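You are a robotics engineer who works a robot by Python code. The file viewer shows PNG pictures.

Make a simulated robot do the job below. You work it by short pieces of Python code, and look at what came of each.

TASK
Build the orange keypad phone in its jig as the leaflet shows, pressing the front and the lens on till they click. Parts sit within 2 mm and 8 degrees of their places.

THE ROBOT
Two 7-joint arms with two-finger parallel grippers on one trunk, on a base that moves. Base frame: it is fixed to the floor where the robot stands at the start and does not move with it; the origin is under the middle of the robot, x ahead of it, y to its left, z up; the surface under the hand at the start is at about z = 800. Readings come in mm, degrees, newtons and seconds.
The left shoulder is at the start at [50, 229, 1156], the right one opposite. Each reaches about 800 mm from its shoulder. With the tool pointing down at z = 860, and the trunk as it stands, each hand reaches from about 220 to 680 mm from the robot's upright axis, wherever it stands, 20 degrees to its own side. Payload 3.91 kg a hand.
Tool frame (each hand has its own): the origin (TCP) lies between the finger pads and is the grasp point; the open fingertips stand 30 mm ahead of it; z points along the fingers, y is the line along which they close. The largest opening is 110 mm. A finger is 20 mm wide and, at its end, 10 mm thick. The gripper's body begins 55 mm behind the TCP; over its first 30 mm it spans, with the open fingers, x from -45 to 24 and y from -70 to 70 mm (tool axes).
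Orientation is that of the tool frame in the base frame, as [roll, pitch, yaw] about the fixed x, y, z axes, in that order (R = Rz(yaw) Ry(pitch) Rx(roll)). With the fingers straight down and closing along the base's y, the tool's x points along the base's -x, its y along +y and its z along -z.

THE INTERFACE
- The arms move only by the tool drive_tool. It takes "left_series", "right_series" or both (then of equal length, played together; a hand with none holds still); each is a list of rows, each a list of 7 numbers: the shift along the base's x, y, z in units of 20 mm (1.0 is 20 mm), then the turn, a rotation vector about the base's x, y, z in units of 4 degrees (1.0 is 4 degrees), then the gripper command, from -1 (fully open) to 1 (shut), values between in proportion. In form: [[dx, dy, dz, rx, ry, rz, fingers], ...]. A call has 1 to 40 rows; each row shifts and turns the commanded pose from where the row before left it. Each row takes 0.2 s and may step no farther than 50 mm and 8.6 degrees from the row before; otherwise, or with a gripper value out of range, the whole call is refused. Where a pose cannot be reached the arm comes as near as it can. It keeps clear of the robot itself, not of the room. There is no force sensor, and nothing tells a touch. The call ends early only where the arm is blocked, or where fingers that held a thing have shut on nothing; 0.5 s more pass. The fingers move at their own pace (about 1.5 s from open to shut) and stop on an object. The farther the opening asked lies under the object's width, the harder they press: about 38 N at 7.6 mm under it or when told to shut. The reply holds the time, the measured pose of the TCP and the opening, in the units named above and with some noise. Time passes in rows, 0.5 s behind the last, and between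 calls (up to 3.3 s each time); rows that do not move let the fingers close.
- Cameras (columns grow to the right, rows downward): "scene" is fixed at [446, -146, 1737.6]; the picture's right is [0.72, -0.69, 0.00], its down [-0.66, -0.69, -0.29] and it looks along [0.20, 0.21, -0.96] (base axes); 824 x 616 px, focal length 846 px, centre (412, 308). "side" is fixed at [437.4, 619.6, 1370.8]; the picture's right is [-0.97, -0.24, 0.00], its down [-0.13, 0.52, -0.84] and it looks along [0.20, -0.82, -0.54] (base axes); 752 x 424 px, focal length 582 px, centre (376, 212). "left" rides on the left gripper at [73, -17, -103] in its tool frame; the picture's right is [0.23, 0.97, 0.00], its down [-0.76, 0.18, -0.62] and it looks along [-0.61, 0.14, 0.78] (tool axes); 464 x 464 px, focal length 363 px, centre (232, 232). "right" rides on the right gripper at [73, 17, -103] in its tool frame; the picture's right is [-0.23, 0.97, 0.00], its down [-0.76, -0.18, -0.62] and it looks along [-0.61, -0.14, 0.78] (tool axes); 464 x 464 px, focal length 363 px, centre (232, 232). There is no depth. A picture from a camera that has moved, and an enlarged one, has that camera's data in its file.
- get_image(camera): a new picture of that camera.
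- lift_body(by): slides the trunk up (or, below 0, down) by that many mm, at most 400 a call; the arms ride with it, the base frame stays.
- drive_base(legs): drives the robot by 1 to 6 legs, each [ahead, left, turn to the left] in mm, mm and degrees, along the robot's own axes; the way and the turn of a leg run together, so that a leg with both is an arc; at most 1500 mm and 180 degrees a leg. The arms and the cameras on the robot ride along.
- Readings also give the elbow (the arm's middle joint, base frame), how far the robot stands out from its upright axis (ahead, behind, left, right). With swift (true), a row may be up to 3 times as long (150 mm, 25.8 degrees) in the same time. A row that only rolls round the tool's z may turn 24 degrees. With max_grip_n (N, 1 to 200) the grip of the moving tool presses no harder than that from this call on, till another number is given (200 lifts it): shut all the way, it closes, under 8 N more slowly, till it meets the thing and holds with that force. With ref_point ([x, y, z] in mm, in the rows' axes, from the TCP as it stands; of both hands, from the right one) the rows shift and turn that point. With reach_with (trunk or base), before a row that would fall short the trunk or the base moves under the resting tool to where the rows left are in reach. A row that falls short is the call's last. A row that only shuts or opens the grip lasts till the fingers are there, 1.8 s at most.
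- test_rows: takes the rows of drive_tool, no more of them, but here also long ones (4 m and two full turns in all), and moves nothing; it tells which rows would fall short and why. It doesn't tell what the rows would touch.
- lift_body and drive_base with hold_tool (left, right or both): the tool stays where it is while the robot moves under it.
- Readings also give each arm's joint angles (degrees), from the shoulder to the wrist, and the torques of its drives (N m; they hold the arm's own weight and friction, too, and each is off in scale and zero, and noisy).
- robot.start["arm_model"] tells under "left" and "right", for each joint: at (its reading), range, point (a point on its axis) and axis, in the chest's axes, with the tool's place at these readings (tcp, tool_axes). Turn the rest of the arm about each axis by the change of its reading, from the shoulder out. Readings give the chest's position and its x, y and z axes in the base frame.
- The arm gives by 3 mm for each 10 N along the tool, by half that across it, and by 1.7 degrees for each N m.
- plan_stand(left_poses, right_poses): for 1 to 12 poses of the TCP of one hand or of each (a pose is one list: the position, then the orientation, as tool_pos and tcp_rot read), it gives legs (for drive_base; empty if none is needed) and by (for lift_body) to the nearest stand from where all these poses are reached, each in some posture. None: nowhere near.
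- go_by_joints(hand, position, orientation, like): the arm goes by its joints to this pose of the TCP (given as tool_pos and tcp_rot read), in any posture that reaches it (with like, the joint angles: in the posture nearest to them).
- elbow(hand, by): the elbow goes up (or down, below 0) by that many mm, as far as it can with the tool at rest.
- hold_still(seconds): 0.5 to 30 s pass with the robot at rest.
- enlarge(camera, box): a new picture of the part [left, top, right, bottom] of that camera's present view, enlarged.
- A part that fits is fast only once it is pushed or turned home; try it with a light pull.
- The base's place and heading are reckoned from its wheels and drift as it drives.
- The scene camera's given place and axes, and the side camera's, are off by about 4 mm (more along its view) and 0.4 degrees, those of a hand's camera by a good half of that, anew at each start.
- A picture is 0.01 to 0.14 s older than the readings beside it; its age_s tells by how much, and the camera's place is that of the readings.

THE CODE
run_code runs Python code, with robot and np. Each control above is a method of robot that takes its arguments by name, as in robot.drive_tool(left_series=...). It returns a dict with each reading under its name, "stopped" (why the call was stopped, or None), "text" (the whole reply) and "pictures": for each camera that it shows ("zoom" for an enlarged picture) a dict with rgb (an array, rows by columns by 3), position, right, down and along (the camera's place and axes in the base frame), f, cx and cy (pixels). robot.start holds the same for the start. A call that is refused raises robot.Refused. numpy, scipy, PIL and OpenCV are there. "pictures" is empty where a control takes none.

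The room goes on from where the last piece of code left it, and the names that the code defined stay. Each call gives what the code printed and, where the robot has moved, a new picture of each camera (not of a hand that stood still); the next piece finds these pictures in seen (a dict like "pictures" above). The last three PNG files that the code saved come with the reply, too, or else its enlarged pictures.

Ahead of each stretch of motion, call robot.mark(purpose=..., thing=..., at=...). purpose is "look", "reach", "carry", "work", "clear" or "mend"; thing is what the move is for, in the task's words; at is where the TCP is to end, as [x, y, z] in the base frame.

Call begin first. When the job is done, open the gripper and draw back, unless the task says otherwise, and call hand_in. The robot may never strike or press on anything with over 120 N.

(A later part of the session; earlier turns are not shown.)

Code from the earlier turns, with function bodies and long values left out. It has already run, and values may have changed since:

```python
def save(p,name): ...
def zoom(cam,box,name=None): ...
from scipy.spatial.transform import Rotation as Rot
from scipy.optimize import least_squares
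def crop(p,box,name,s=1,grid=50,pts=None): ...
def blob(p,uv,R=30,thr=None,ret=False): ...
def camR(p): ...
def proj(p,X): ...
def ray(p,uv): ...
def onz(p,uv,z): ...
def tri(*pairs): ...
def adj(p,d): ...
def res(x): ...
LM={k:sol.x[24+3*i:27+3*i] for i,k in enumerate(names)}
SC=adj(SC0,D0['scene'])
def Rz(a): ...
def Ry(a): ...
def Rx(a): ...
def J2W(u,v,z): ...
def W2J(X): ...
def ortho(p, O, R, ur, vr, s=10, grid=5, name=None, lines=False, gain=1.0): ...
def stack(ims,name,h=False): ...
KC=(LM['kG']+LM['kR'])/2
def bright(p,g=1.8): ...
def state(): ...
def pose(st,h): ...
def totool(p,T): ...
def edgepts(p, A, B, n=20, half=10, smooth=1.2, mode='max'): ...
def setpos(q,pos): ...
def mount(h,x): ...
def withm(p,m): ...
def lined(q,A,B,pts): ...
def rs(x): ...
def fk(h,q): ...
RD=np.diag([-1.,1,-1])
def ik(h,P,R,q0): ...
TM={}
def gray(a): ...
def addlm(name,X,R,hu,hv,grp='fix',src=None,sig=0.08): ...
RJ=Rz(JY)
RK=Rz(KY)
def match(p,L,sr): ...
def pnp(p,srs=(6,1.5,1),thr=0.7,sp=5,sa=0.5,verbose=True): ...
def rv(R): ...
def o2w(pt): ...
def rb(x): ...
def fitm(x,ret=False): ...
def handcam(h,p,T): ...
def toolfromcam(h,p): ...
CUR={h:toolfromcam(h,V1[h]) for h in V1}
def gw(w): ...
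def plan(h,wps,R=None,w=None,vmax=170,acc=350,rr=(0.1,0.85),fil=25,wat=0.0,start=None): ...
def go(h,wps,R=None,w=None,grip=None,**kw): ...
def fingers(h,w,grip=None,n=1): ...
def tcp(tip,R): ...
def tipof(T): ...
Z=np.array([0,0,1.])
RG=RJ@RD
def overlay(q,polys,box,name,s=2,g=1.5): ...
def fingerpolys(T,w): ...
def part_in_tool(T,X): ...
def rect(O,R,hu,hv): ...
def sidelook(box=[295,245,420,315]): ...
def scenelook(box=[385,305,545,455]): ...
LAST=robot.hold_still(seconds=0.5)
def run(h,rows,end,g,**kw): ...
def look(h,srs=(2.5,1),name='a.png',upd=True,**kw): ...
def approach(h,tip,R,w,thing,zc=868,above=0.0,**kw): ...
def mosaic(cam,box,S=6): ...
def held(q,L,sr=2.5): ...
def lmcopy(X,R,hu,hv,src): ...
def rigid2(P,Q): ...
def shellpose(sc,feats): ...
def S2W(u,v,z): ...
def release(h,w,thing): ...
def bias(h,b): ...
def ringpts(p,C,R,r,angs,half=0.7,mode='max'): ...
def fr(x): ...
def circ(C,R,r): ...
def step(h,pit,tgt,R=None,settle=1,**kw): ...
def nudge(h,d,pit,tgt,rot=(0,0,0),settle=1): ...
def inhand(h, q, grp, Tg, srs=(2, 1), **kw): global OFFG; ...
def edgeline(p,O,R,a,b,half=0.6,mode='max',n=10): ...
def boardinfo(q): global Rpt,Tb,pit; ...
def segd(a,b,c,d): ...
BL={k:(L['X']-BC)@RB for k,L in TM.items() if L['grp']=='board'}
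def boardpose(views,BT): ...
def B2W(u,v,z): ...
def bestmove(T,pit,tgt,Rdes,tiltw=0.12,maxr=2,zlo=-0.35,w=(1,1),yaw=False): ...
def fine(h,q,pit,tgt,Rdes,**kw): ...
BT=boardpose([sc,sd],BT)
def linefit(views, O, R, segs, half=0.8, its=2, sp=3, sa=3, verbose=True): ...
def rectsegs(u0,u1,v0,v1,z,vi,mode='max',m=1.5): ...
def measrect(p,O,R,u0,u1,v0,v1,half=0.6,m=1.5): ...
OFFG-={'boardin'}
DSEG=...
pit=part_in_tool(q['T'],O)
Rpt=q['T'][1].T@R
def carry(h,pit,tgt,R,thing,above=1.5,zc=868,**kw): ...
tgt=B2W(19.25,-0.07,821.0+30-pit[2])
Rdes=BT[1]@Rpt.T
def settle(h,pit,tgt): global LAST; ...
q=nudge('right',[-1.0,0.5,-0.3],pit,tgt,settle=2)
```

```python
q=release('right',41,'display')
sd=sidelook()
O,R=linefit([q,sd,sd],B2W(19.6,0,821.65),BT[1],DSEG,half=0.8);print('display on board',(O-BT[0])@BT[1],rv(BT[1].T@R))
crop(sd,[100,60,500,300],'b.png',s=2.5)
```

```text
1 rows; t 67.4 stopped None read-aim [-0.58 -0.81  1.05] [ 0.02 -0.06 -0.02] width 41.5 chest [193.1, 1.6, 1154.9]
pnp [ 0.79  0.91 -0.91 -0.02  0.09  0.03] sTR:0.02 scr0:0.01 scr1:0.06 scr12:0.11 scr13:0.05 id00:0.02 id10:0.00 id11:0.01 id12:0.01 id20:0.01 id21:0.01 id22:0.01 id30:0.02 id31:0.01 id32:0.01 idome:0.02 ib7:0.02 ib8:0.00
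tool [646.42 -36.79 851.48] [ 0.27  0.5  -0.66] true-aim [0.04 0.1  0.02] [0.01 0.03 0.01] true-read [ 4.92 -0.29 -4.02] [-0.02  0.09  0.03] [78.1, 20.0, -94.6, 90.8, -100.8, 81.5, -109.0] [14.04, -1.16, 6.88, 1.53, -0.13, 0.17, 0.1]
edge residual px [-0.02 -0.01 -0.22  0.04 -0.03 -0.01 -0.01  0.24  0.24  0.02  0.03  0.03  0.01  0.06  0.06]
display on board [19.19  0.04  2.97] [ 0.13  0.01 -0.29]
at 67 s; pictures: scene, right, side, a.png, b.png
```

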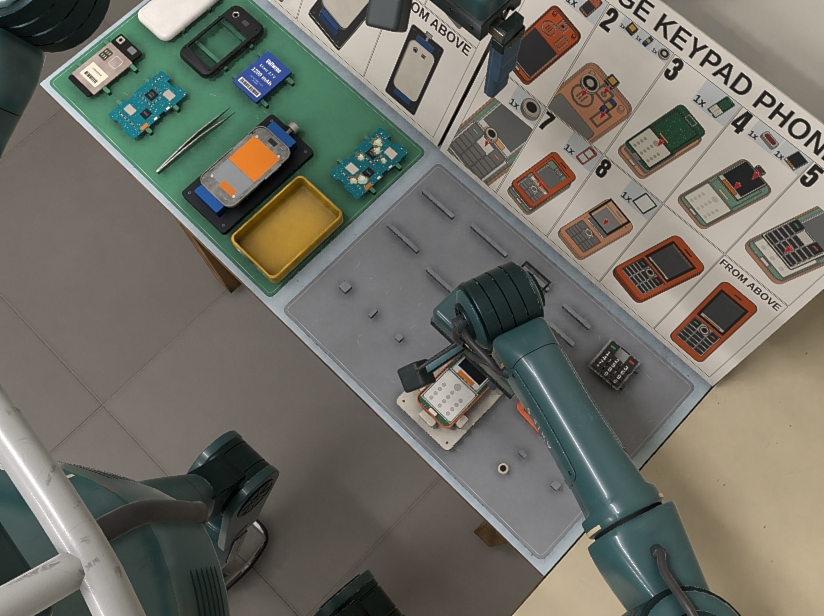

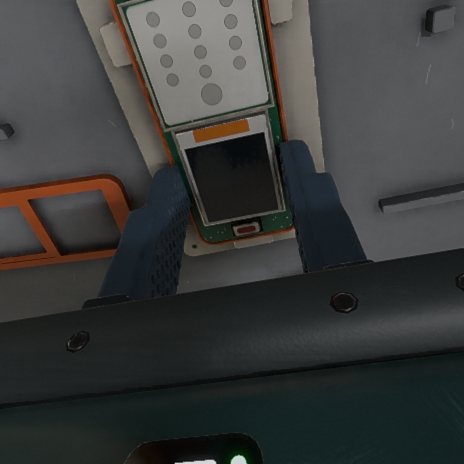

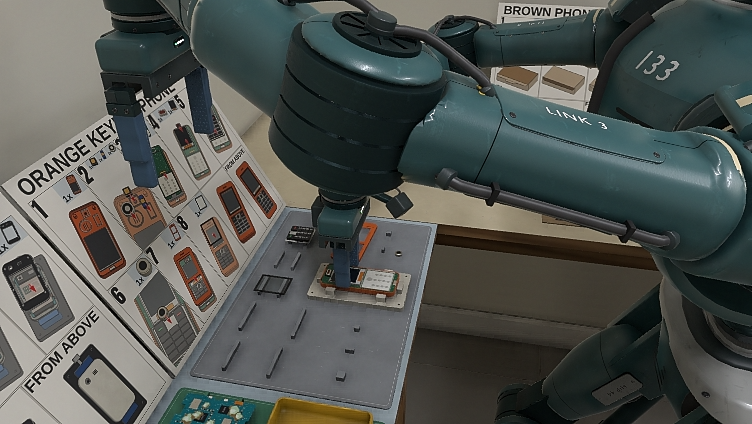

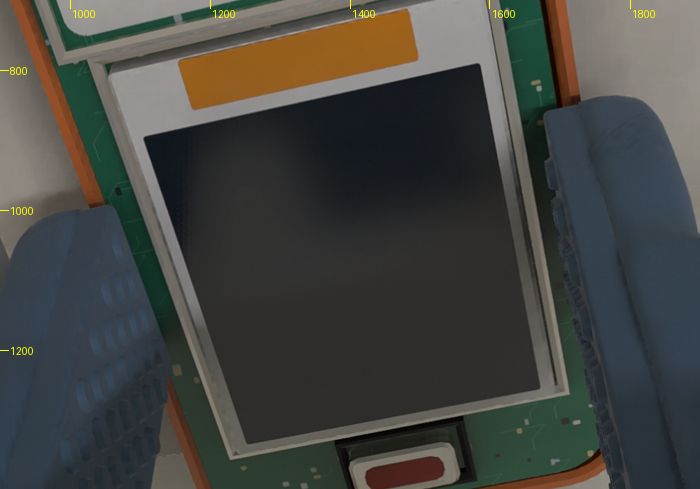

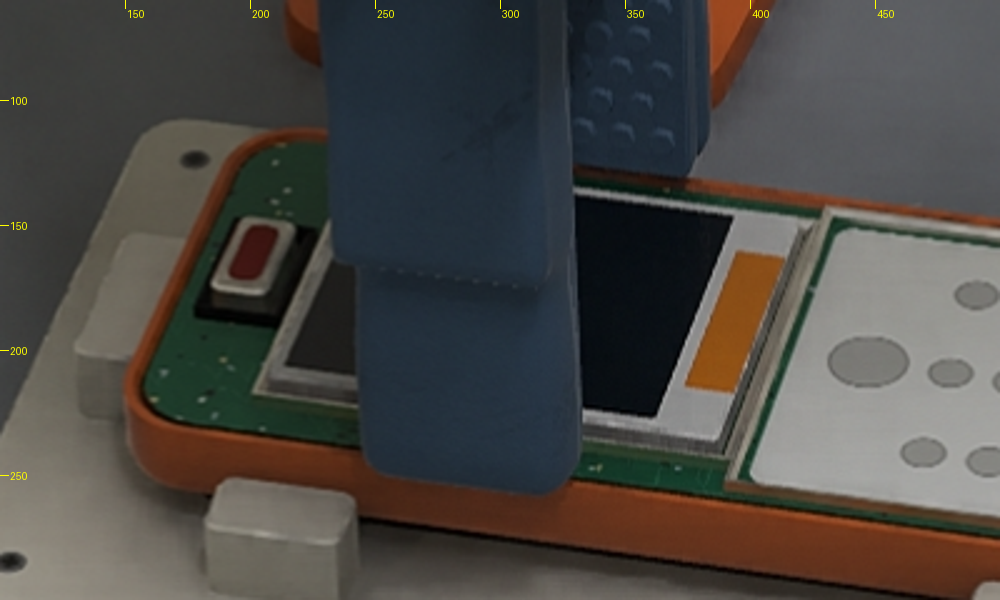

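```python
for i in range(7): TM['ib%d'%i]['grp']='hidden';BL.pop('b%d'%i)
OFFG|={'hidden'}
Ob=KC.copy();Ob[2]=806.8
print(measrect(SC,Ob,RK,-33.9,7.9,-20.9,20.9,m=4))
KCC=KC+RK@[-12.9,0,0];tipG=KCC-2.5*Z
bias('right',[0.3,-0.3,-0.2])
q=approach('right',tipG,RK@RD,48,'keypad',zc=868)
sc=scenelook();sd=sidelook();BT=boardpose([sc,sd],BT)
stack([ortho(p,Ob,RK,(-38,12),(-25,25),s=14,gain=1.3) for p in (q,SC)],'b.png',h=True)
```

```text
[-34.19   7.7  -21.13  21.13]
11 rows; t 69.8 stopped None read-aim [ 0.33  0.98 -0.05] [-0.21  0.18 -0.13] width 47.6 chest [193.1, 1.6, 1154.9]
pnp [ 1.13 -0.32  0.41 -0.03  0.02  0.03] kG:0.07 kR:0.06 k0:0.01 k1:0.02 k2:0.02 k3:0.03 k4:0.03 k5:0.04 scr13:0.05 scr16:0.07 scr23:0.04
tool [ 761.99 -138.75  838.99] [-0.24  0.21  2.05] true-aim [1.42 0.63 0.34] [-0.25  0.21 -0.1 ] true-read [ 5.39 -1.55 -2.61] [-0.03  0.02  0.03] [78.0, 22.5, -92.8, 65.0, -97.0, 79.0, -140.3] [15.95, 0.18, 6.02, 1.17, -0.24, 0.11, 0.17]
TIP ERR (tool-ish J) [1.33 0.46 0.34]
board 29 [  0.07  -0.52 818.67] [ 0.07 -0.03 -0.34]
at 70 s; pictures: scene, right, side, a.png, b.png
```

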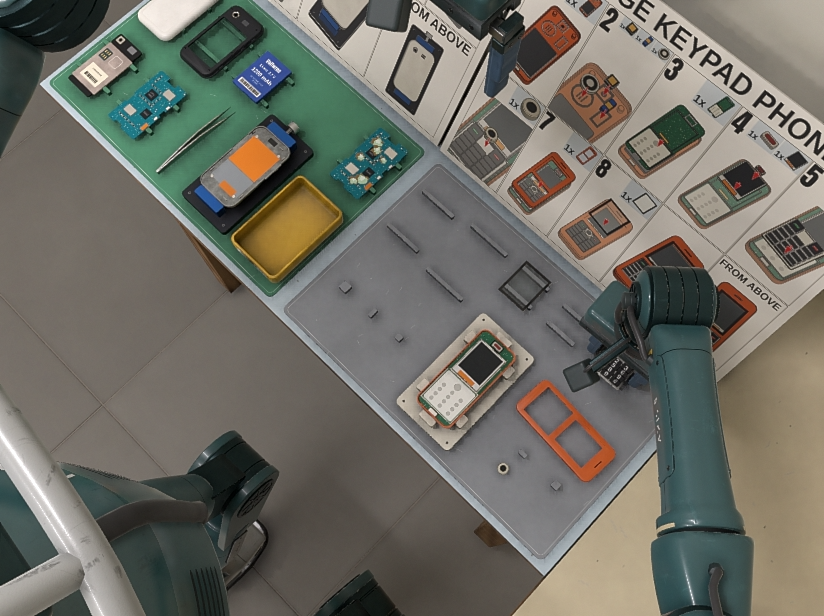

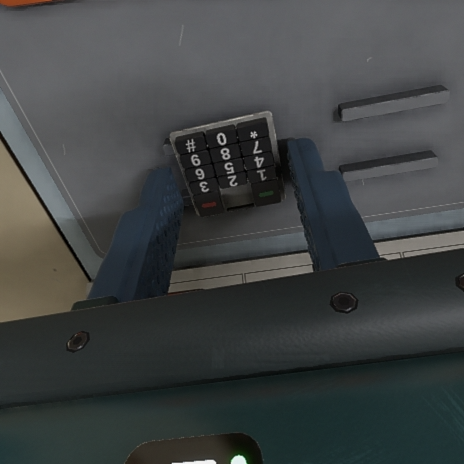

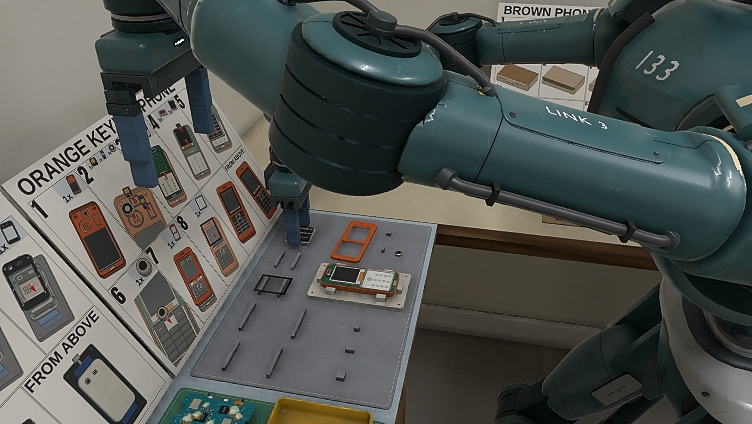

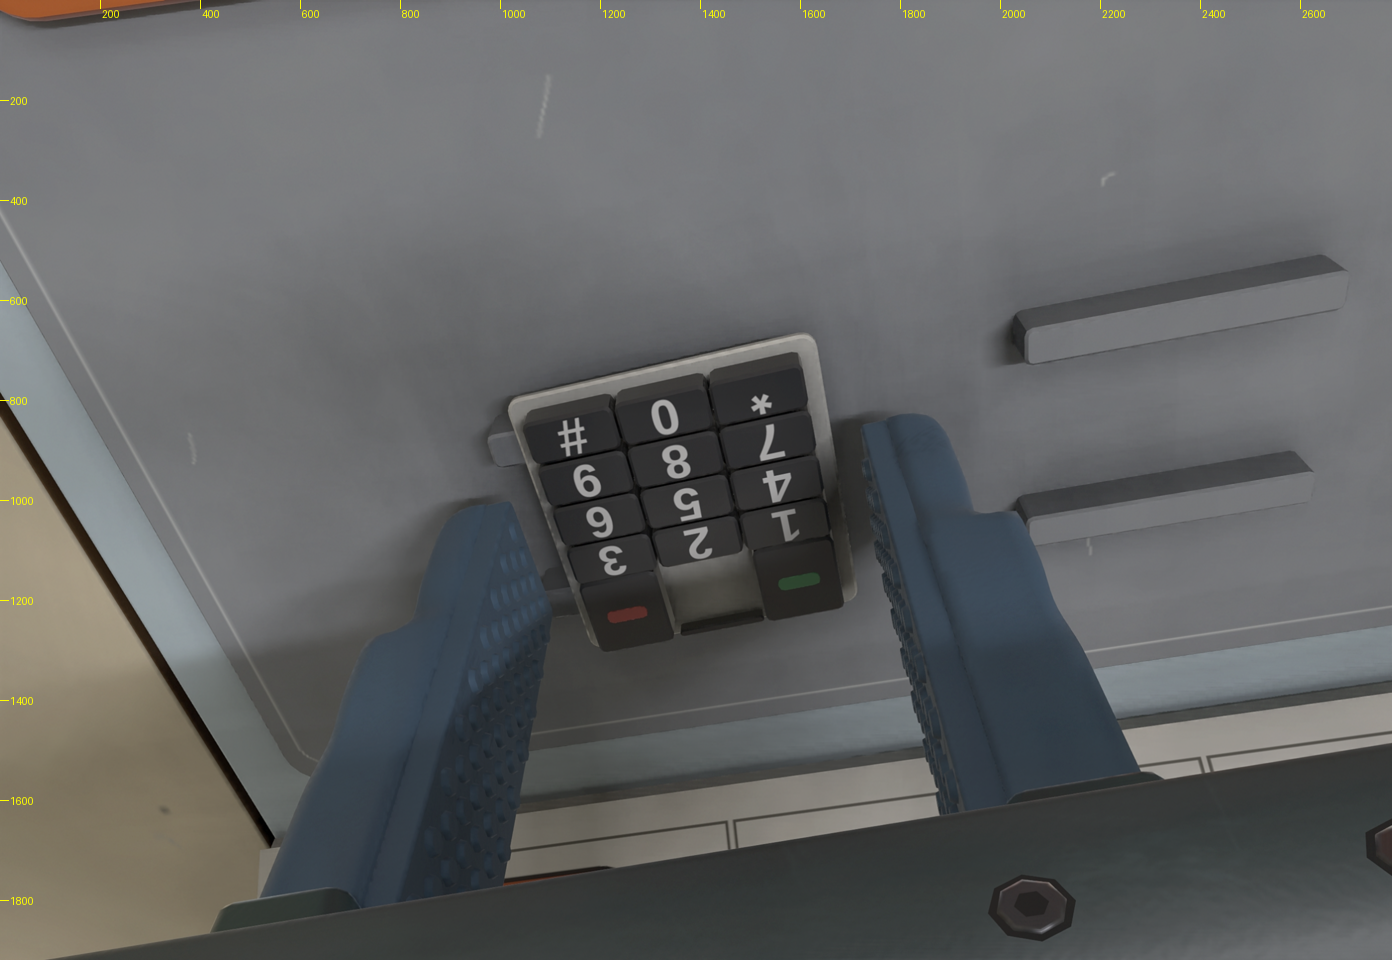

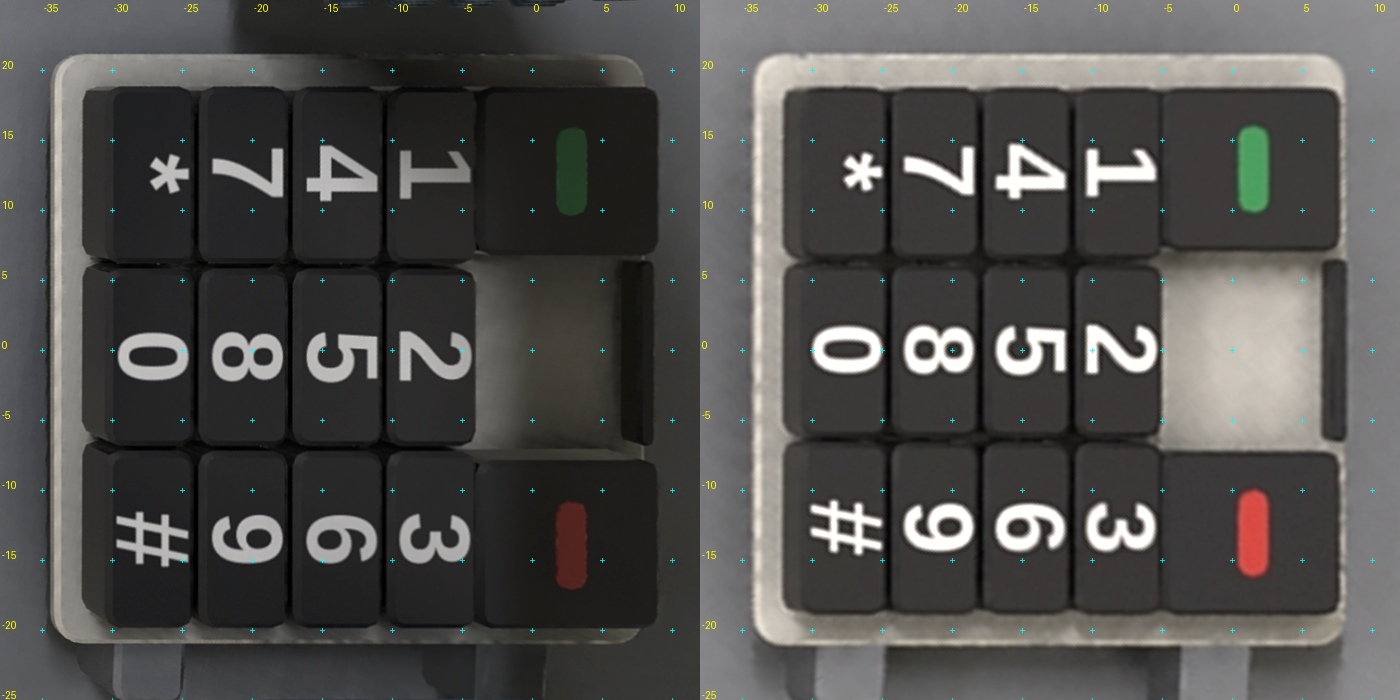

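```python
KCC=KC+RK@[-13.0,0,0];OFFG|={'key'};q0=q
fingers('right',0,grip=7)
q=look('right',name=None,upd=False)
Tk=inhand('right',q,'key',q['T']);pit=part_in_tool(Tk,KCC);Rpt=Tk[1].T@RK;print(pit,rv(RD@Rpt),'was',part_in_tool(q0['T'],KCC),rv(RD@q0['T'][1].T@RK))
```

```text
1 rows; t 71.4 stopped None read-aim [-0.93  0.12 -0.45] [ 0.03 -0.02 -0.03] width 37.4 chest [193.1, 1.6, 1154.9]
pnp [ 0.97 -0.29  0.36 -0.03 -0.04  0.01] scr13:0.04 scr16:0.03 scr22:0.02 scr23:0.02
tool [ 761.94 -139.03  838.92] [-0.24  0.15  2.03] true-aim [ 0.12 -0.2  -0.04] [ 0.01 -0.06 -0.02] true-read [ 5.34 -1.53 -2.58] [-0.03 -0.04  0.01] [78.0, 22.5, -92.8, 65.0, -97.1, 78.9, -140.2] [15.89, -0.2, 6.05, 1.07, -0.13, 0.19, 0.13]
pnp [ 1.25 -0.16  0.71  0.01  0.53  0.03] kG:0.02 kR:0.03 k0:0.00 k1:0.02 k2:0.03 k3:0.02 k4:0.01 k5:0.02
[ 1.42 -0.04 27.79] [ 0.18 -0.69  0.09] was [ 1.45 -0.42 27.85] [ 0.23 -0.22  0.1 ]
at 71 s; pictures: scene, right, side, a.png
```

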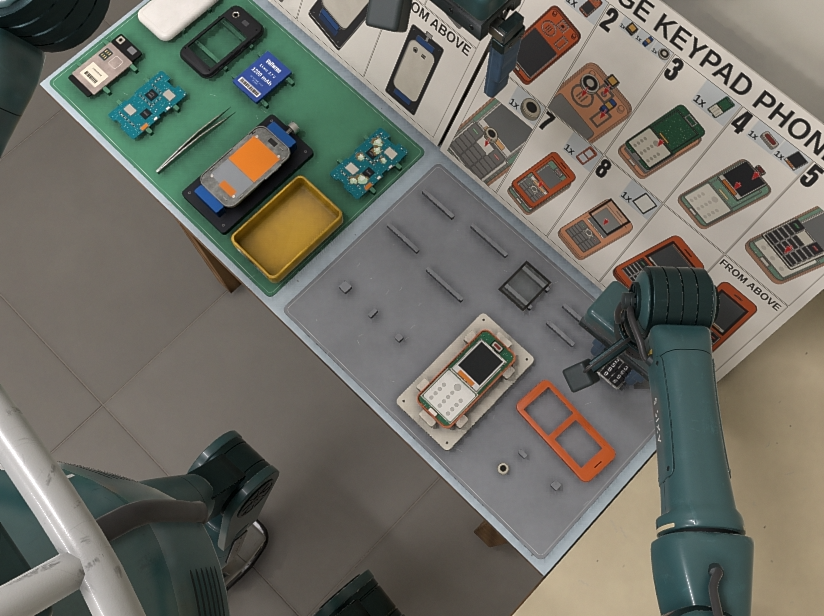

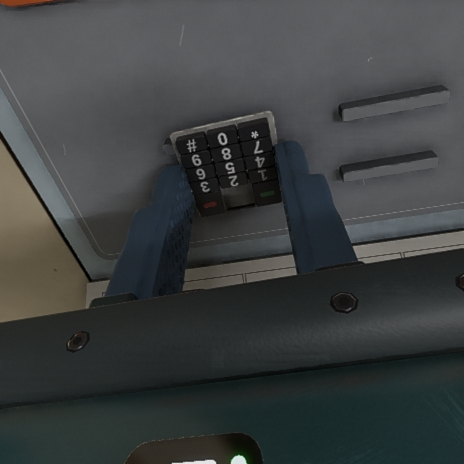

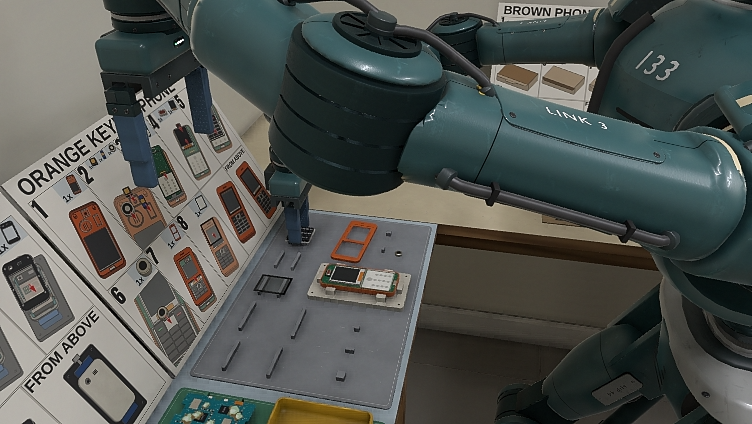

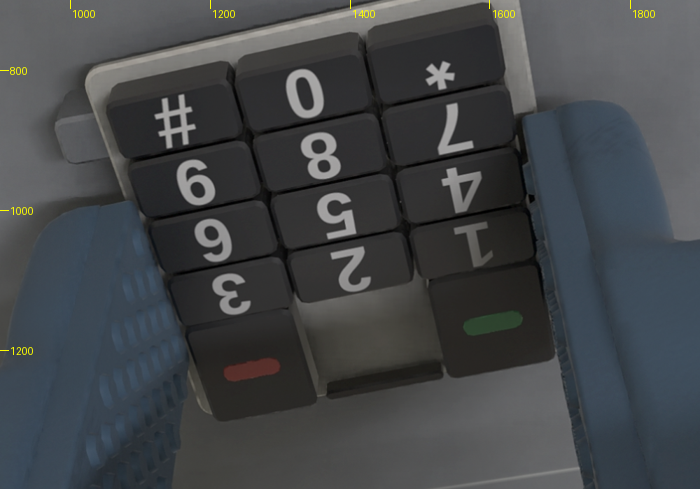

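```python
Rpt=q0['T'][1].T@RK;CUR['right']=q['T']
tgt=B2W(-27.5,0,824.65);Rdes=BT[1]@Rpt.T
for k in list(TM):
    if k.startswith('id'): TM[k]['grp']='hidden'
Dp=linefit([sc,sd,sd],B2W(19.2,0,821.65),BT[1],DSEG,half=0.6);print((Dp[0]-BT[0])@BT[1])
for i,(u,v) in enumerate([(-16.5,13),(-16.5,-13),(20.4,15),(20.4,-15)]): addlm('Din%d'%i,Dp[0]+Dp[1]@[u,v,0],Dp[1],*((4,4.25) if u<0 else (2.25,2.5)),'dispin',src=sc)
bias('right',[-0.7,0.3,0])
q=carry('right',pit,tgt,Rdes,'keypad',above=2.2,zc=868)
Tk=inhand('right',q,'key',Tk,verbose=False);print(part_in_tool(Tk,KCC),'rot err',rv(q['T'][1]@Rdes.T))
```

```text
edge residual px [-0.18  0.01 -0.2  -0.01 -0.02 -0.01 -0.01 -0.01 -0.01 -0.02  0.03  0.03 -0.01  0.    0.  ]
[19.22  0.05  2.92]
16 rows; t 74.9 stopped None read-aim [-1.39  0.51 -0.44] [ 0.56 -0.08  0.36] width 37.4 chest [193.1, 1.6, 1154.9]
pnp [ 0.67 -0.63  0.84 -0.07  0.24  0.05] sBL:0.02 sBR:0.05 nav:0.04 scr0:0.05 scr1:0.03 scr5:0.02 scr11:0.09 Din0:0.05 Din1:0.07 Din2:0.05 Din3:0.08
tool [600.33 -38.2  854.74] [ 0.33  0.36 -0.03] true-aim [-1.16 -0.19  0.1 ] [0.5  0.16 0.41] true-read [ 4.53 -1.9  -2.46] [-0.07  0.24  0.05] [77.5, 23.0, -95.0, 102.1, -103.2, 82.6, -101.2] [12.74, -1.1, 6.64, 1.94, -0.17, 0.11, 0.11]
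PART ERR (J) [-1.23  0.09  2.31] tip z 824.74
[ 1.42 -0.03 27.76] rot err [0.5  0.16 0.41]
at 75 s; pictures: scene, right, side, a.png
```

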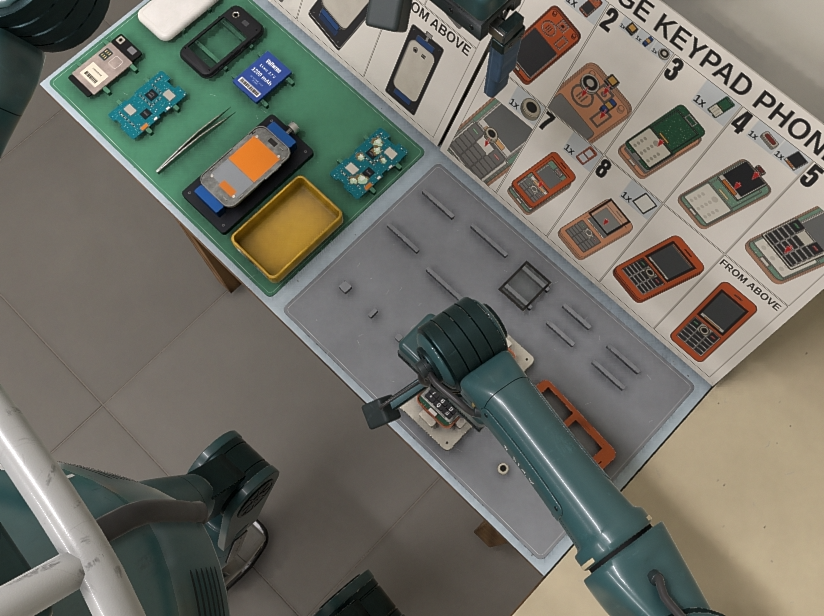

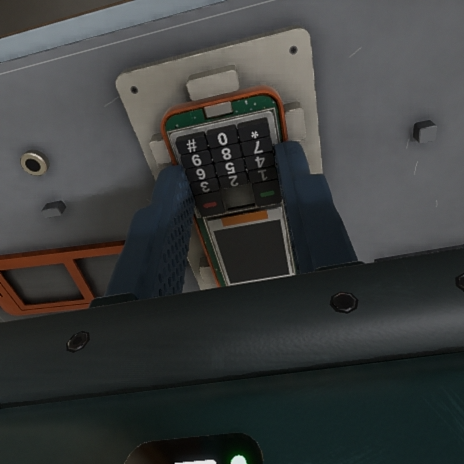

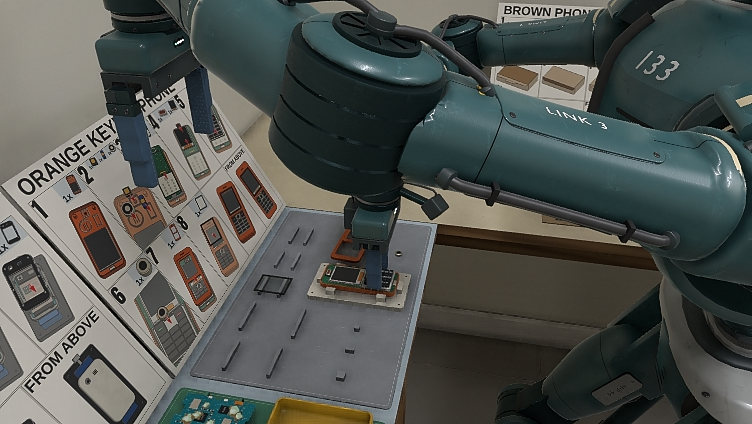

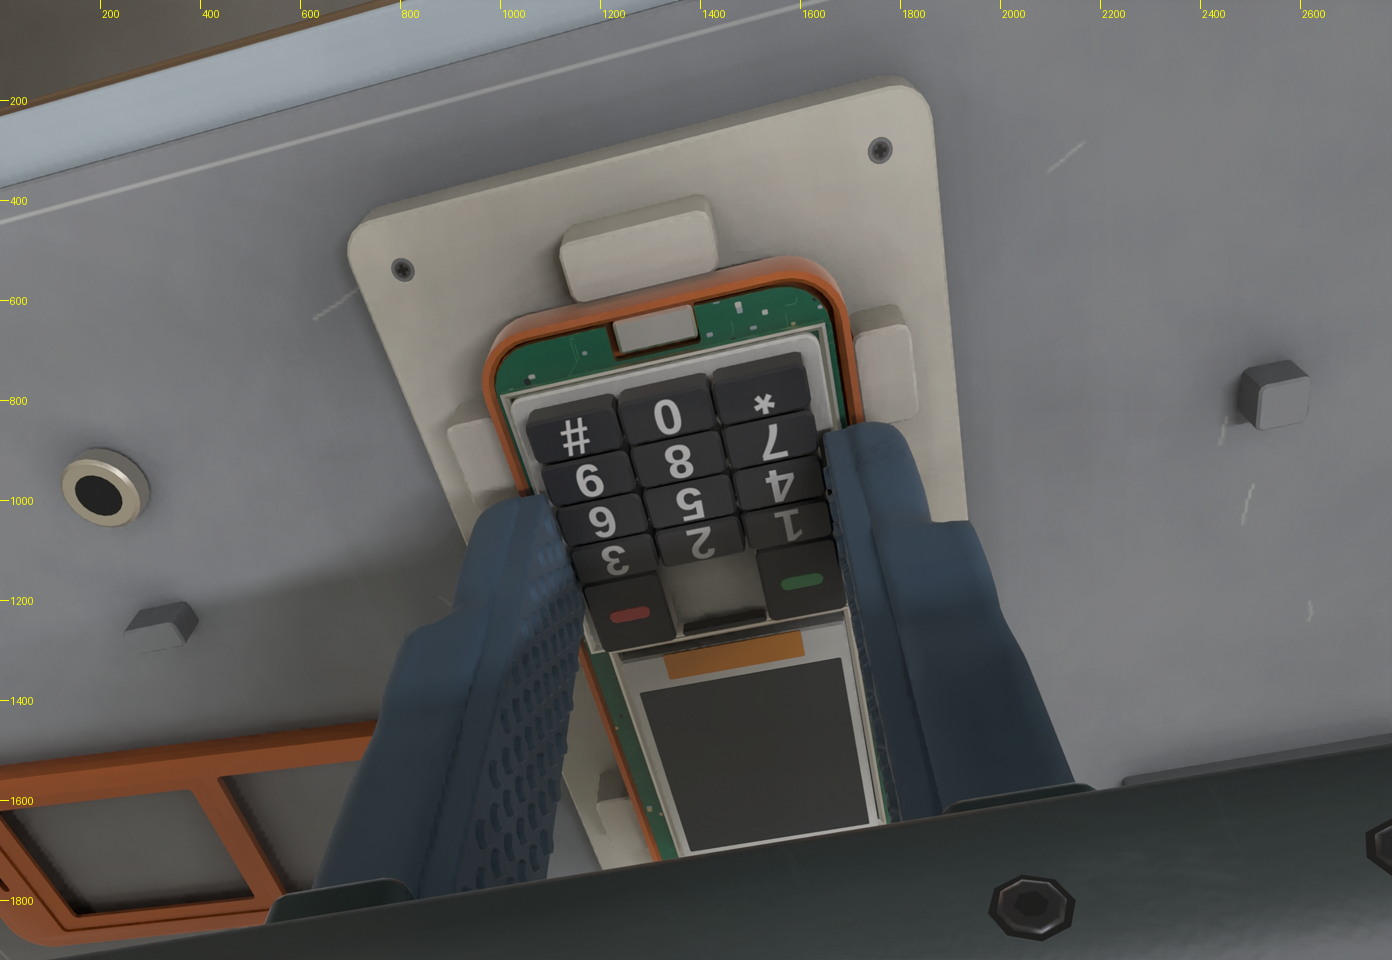

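```python
CUR['right']=q['T']
q=nudge('right',[1.05,-0.05,-1.9],pit,tgt,rot=(0,0,-0.45),settle=2);print('rot err',rv(q['T'][1]@Rdes.T))
Tk=inhand('right',q,'key',Tk,verbose=False);print(part_in_tool(Tk,KCC))
```

```text
3 rows; t 75.6 stopped None read-aim [ 1.02 -0.45  0.86] [-0.03 -0.14 -0.1 ] width 37.4 chest [193.1, 1.6, 1154.9]
pnp [-0.34  0.5   0.12  0.03  0.18  0.03] sBL:0.02 sBR:0.05 nav:0.03 scr0:0.06 scr1:0.05 scr5:0.01 scr11:0.14 Din0:0.06 Din1:0.07 Din2:0.04 Din3:0.07
tool [601.74 -38.11 853.58] [ 0.33  0.39 -0.56] true-aim [0.36 0.14 0.74] [-0.    0.03 -0.07] true-read [ 3.64 -0.61 -3.12] [0.03 0.18 0.03] [77.3, 22.9, -95.0, 101.7, -103.3, 82.5, -101.0] [13.19, -0.07, 7.02, 2.23, -0.12, 0.16, 0.13]
asked [ 1.05 -0.05 -1.9 ] PART ERR (J) [0.16 0.14 1.15] tip z 823.58
rot err [ 0.49  0.19 -0.11]
[ 1.42 -0.03 27.77]
at 76 s; pictures: scene, side, a.png
```

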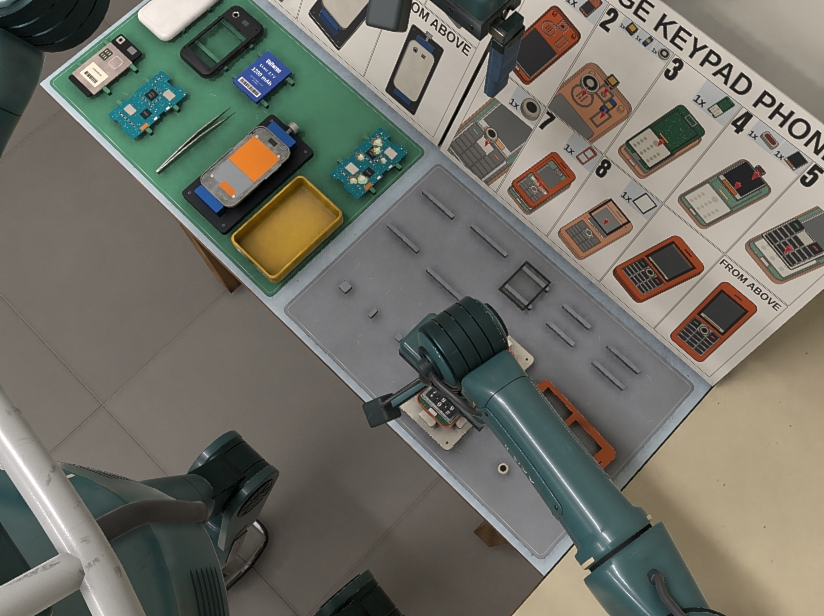

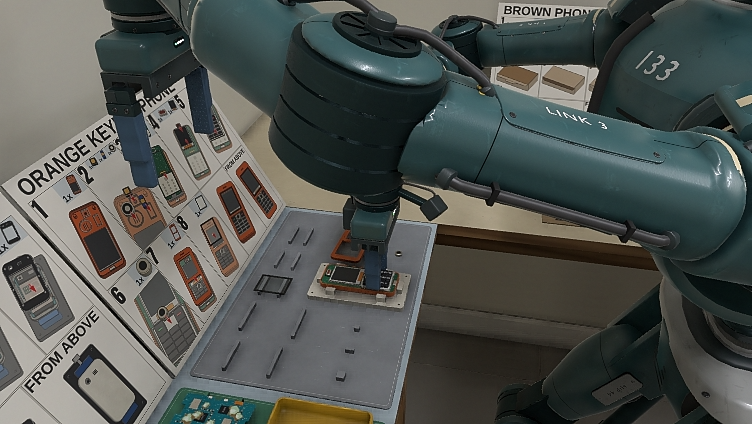

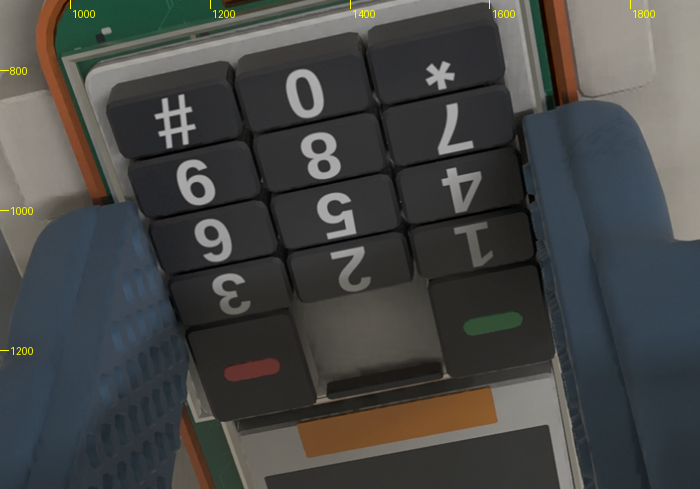

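```python
q=release('right',44,'keypad')
Tk=inhand('right',q,'key',Tk,verbose=False);T=q['T'];KT=(T[0]+T[1]@part_in_tool(Tk,KCC),T[1]@Tk[1].T@RK)
print('keypad on board',(KT[0]-BT[0])@BT[1],rv(BT[1].T@KT[1]))
```

```text
1 rows; t 76.2 stopped None read-aim [ 0.86 -0.55  0.33] [-0.03 -0.18 -0.03] width 44.3 chest [193.1, 1.6, 1154.9]
pnp [-0.39  0.48  0.14  0.03  0.17  0.02] sBL:0.02 sBR:0.05 nav:0.03 scr0:0.07 scr1:0.04 scr5:0.01 scr11:0.14 Din0:0.06 Din1:0.08 Din2:0.05 Din3:0.07
tool [601.79 -38.14 853.61] [ 0.32  0.38 -0.56] true-aim [0.15 0.01 0.23] [-0.   -0.01 -0.01] true-read [ 3.59 -0.64 -3.09] [0.03 0.17 0.02] [77.3, 22.9, -95.0, 101.7, -103.3, 82.5, -101.0] [12.92, -0.76, 6.63, 1.91, -0.1, 0.13, 0.09]
keypad on board [-27.34   0.17   5.36] [ 0.03 -0.44 -0.05]
at 76 s; pictures: scene, right, side, a.png
```

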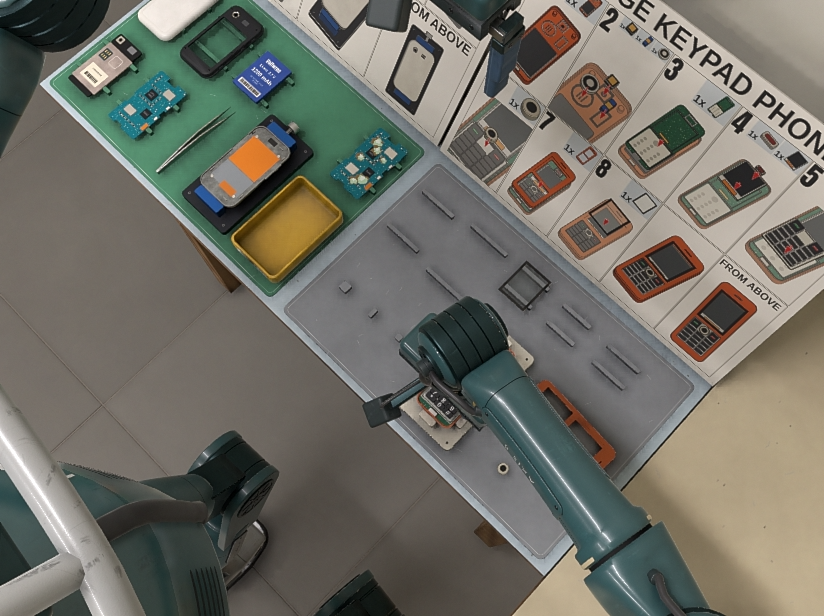

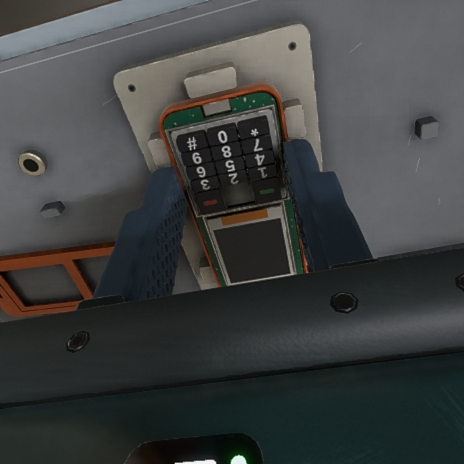

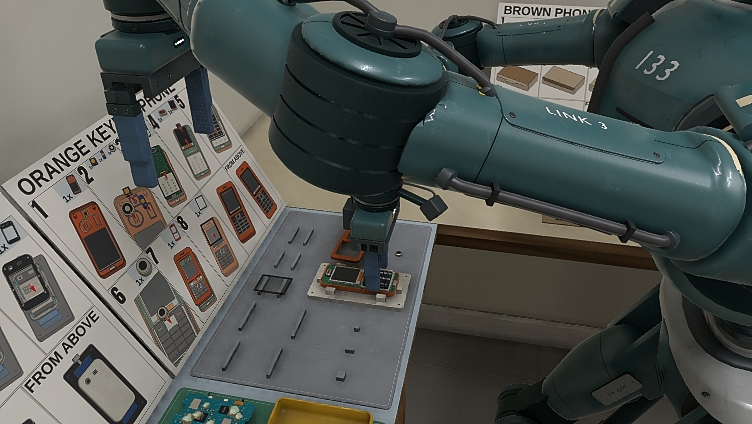

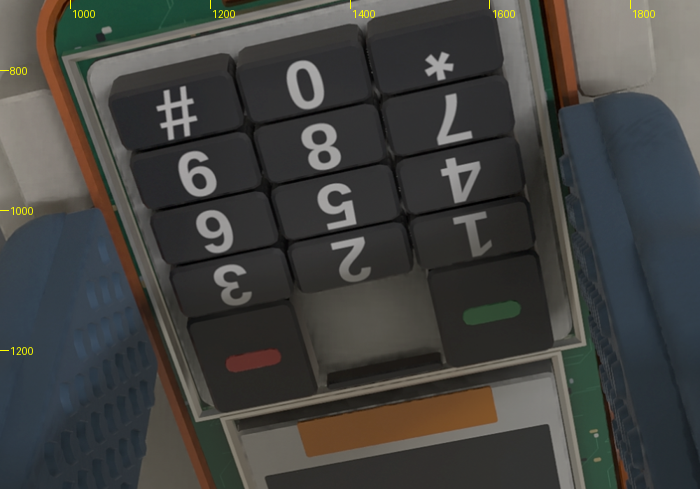

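```python
tipG=LM['nav']-2.2*Z
bias('right',[0,-0.5,-0.3])
q=approach('right',tipG,RG,22,'round navigation key',zc=868,wat=0.15)
sc=scenelook();sd=sidelook()
KL={k:(TM[k]['X']-KCC)@RK for k in TM if TM[k]['grp']=='key'}
def keypose(views,KT):
    for it in range(2):
        O=[]
        for p in views:
            for k,x in KL.items():
                L=dict(TM[k]);L['X']=KT[0]+KT[1]@x;L['R']=KT[1];m=match(p,L,1.5)
                if m and m[1]>0.75:O.append((p,x,m[2]))
        def f(d):
            R=Rot.from_rotvec(d[3:],degrees=True).as_matrix()@KT[1]
            return np.concatenate([(proj(p,KT[0]+d[:3]+R@x)-uv)/0.3 for p,x,uv in O])
        d=least_squares(f,np.zeros(6),loss='soft_l1').x;KT=(KT[0]+d[:3],Rot.from_rotvec(d[3:],degrees=True).as_matrix()@KT[1])
    print('keypad',len(O),W2J(KT[0]),rv(RJ.T@KT[1]))
    for k,x in KL.items():
        L=dict(TM[k]);L['X']=KT[0]+KT[1]@x;L['R']=KT[1];L['grp']='keyin';TM['i'+k]=L
    return KT
KT=keypose([sc,sd],KT)
stack([ortho(sc,KT[0]+KT[1]@[13,0,dz],KT[1],(-12,12),(-12,12),s=25,grid=2,gain=1.6) for dz in (0,-3,-4.3)],'b.png',h=True)
```

```text
9 rows; t 78.2 stopped None read-aim [0.06 1.76 0.46] [-0.5  -0.12 -0.18] width 22.9 chest [193.1, 1.6, 1155.1]
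pnp [ 0.36 -0.46 -1.02 -0.02  0.01 -0.03] sBR:0.02 nav:0.02 scr11:0.03 scr12:0.08 scr17:0.08 Din1:0.54
tool [ 588.83 -132.74  830.46] [-0.52 -0.1  -0.22] true-aim [ 0.38  1.22 -0.58] [-0.52 -0.1  -0.22] true-read [ 4.63 -1.74 -4.04] [-0.02  0.01 -0.03] [76.2, 39.2, -98.7, 111.1, -106.7, 78.3, -107.0] [11.49, 1.02, 6.3, 2.44, -0.19, 0.07, 0.16]
TIP ERR (tool-ish J) [ 0.47  0.93 -0.57]
keypad 16 [-27.32  -0.18 824.07] [ 0.09 -0.08 -0.37]
at 78 s; pictures: scene, right, side, a.png, b.png
```

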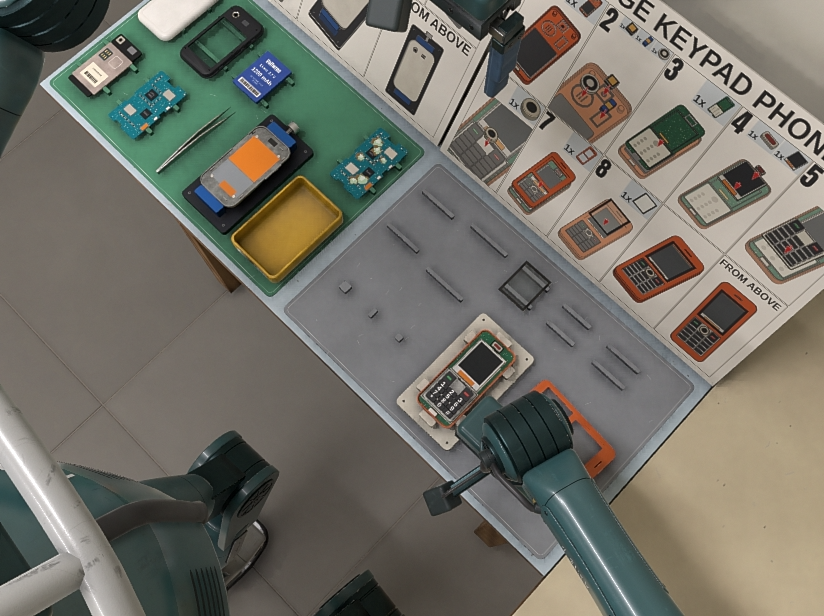

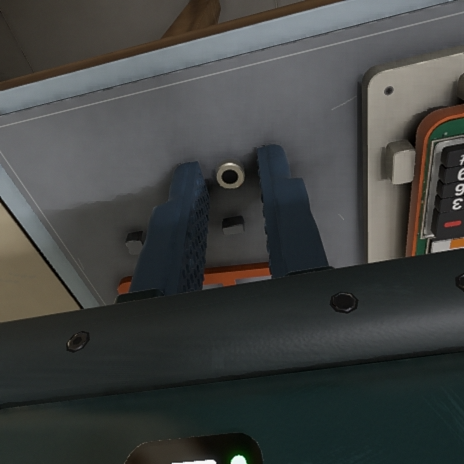

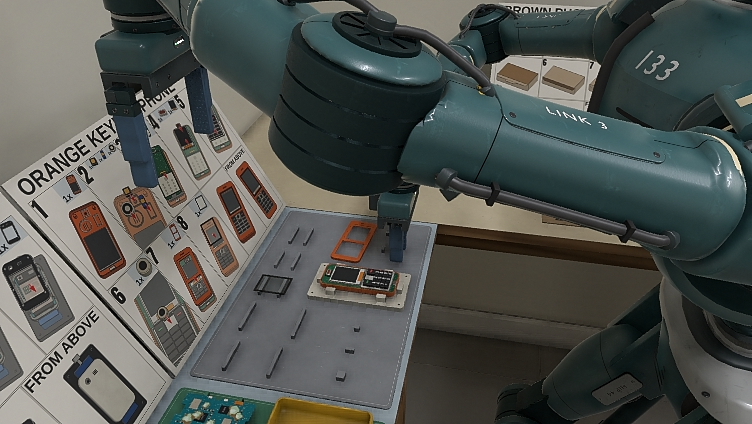

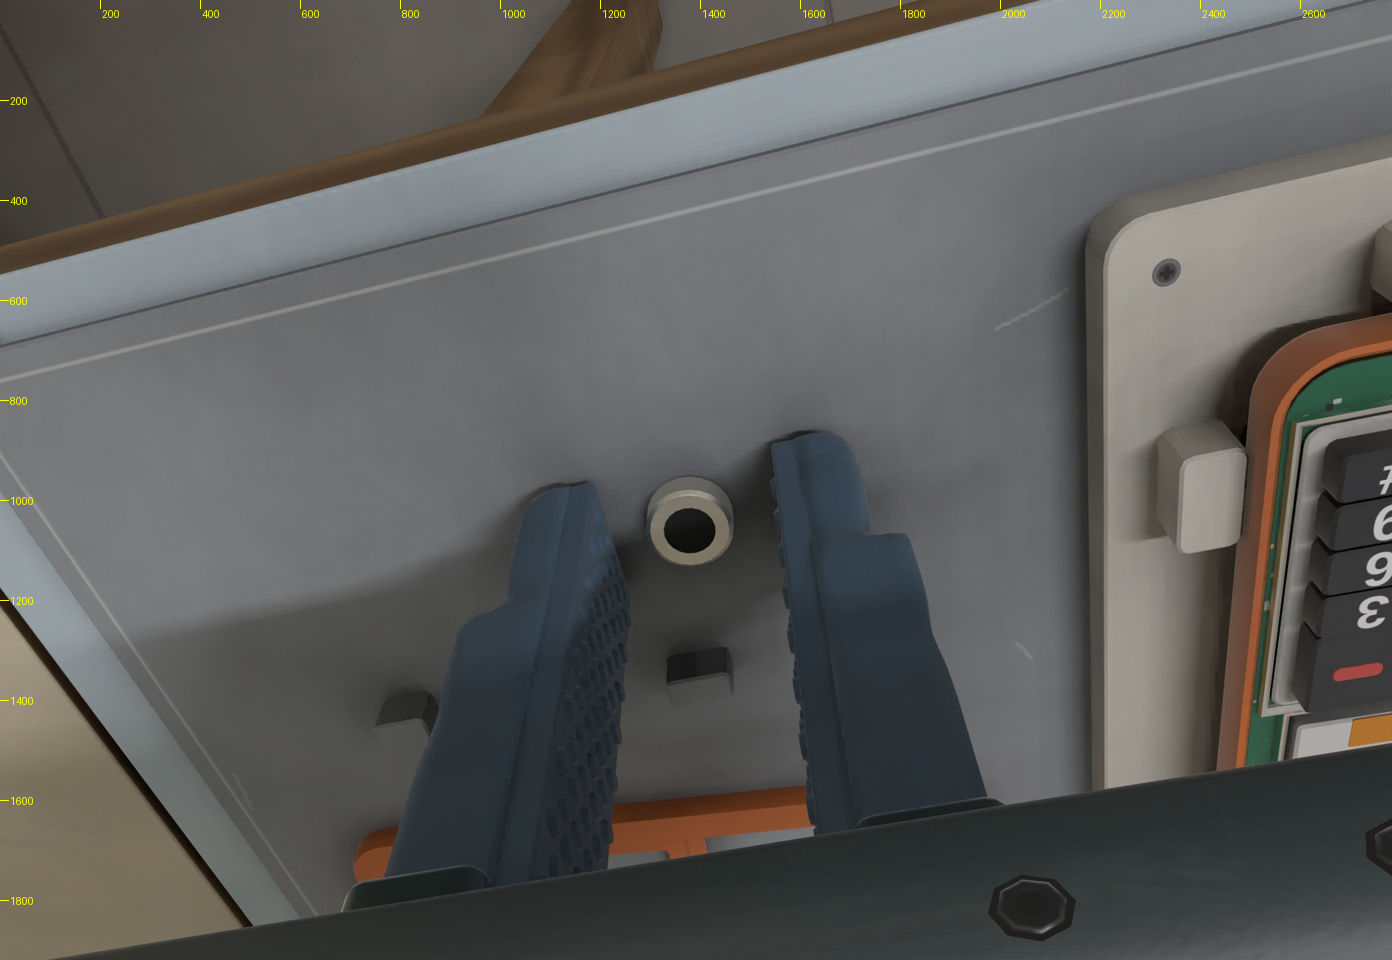

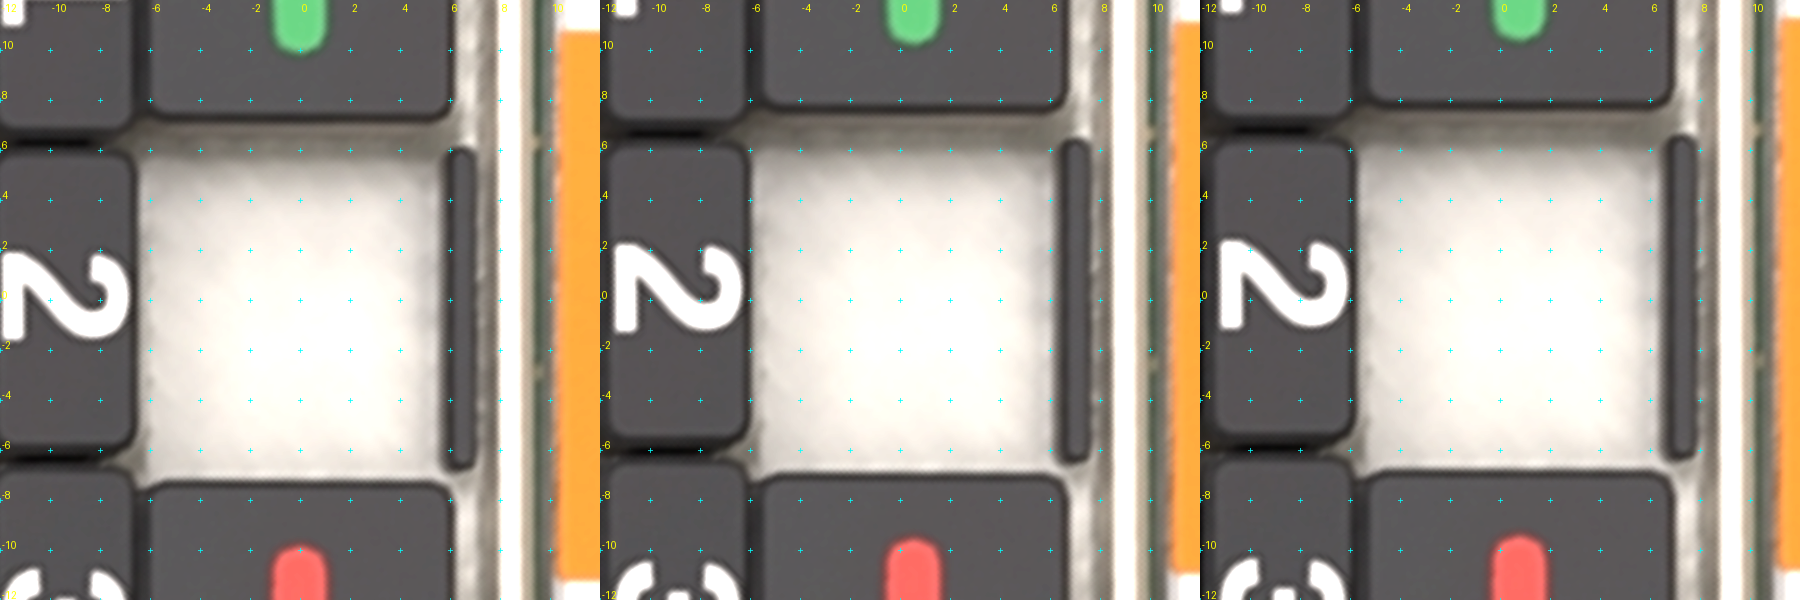

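```python
CUR['right']=q['T']
q=nudge('right',[0,-0.8,0.5],np.array([0,0,30.]),tipG)
```

```text
2 rows; t 78.7 stopped None read-aim [-0.83  0.44 -0.76] [ 0.12 -0.01 -0.07] width 22.9 chest [193.1, 1.6, 1155.1]
pnp [ 0.07 -0.47  0.12 -0.1  -0.    0.04] sBR:0.01 nav:0.01 scr11:0.04 scr12:0.10 scr17:0.09
tool [ 588.08 -133.7   830.35] [-0.5  -0.11 -0.24] true-aim [-0.75 -0.16 -0.61] [ 0.02 -0.01 -0.02] true-read [ 4.38 -1.8  -2.85] [-0.1  -0.    0.04] [76.2, 39.5, -98.7, 111.3, -106.8, 78.3, -107.0] [11.48, 0.54, 6.27, 2.5, -0.16, 0.1, 0.12]
asked [ 0.  -0.8  0.5] PART ERR (J) [-0.3   0.01 -0.69] tip z 800.35
at 79 s; pictures: scene, side, a.png
```

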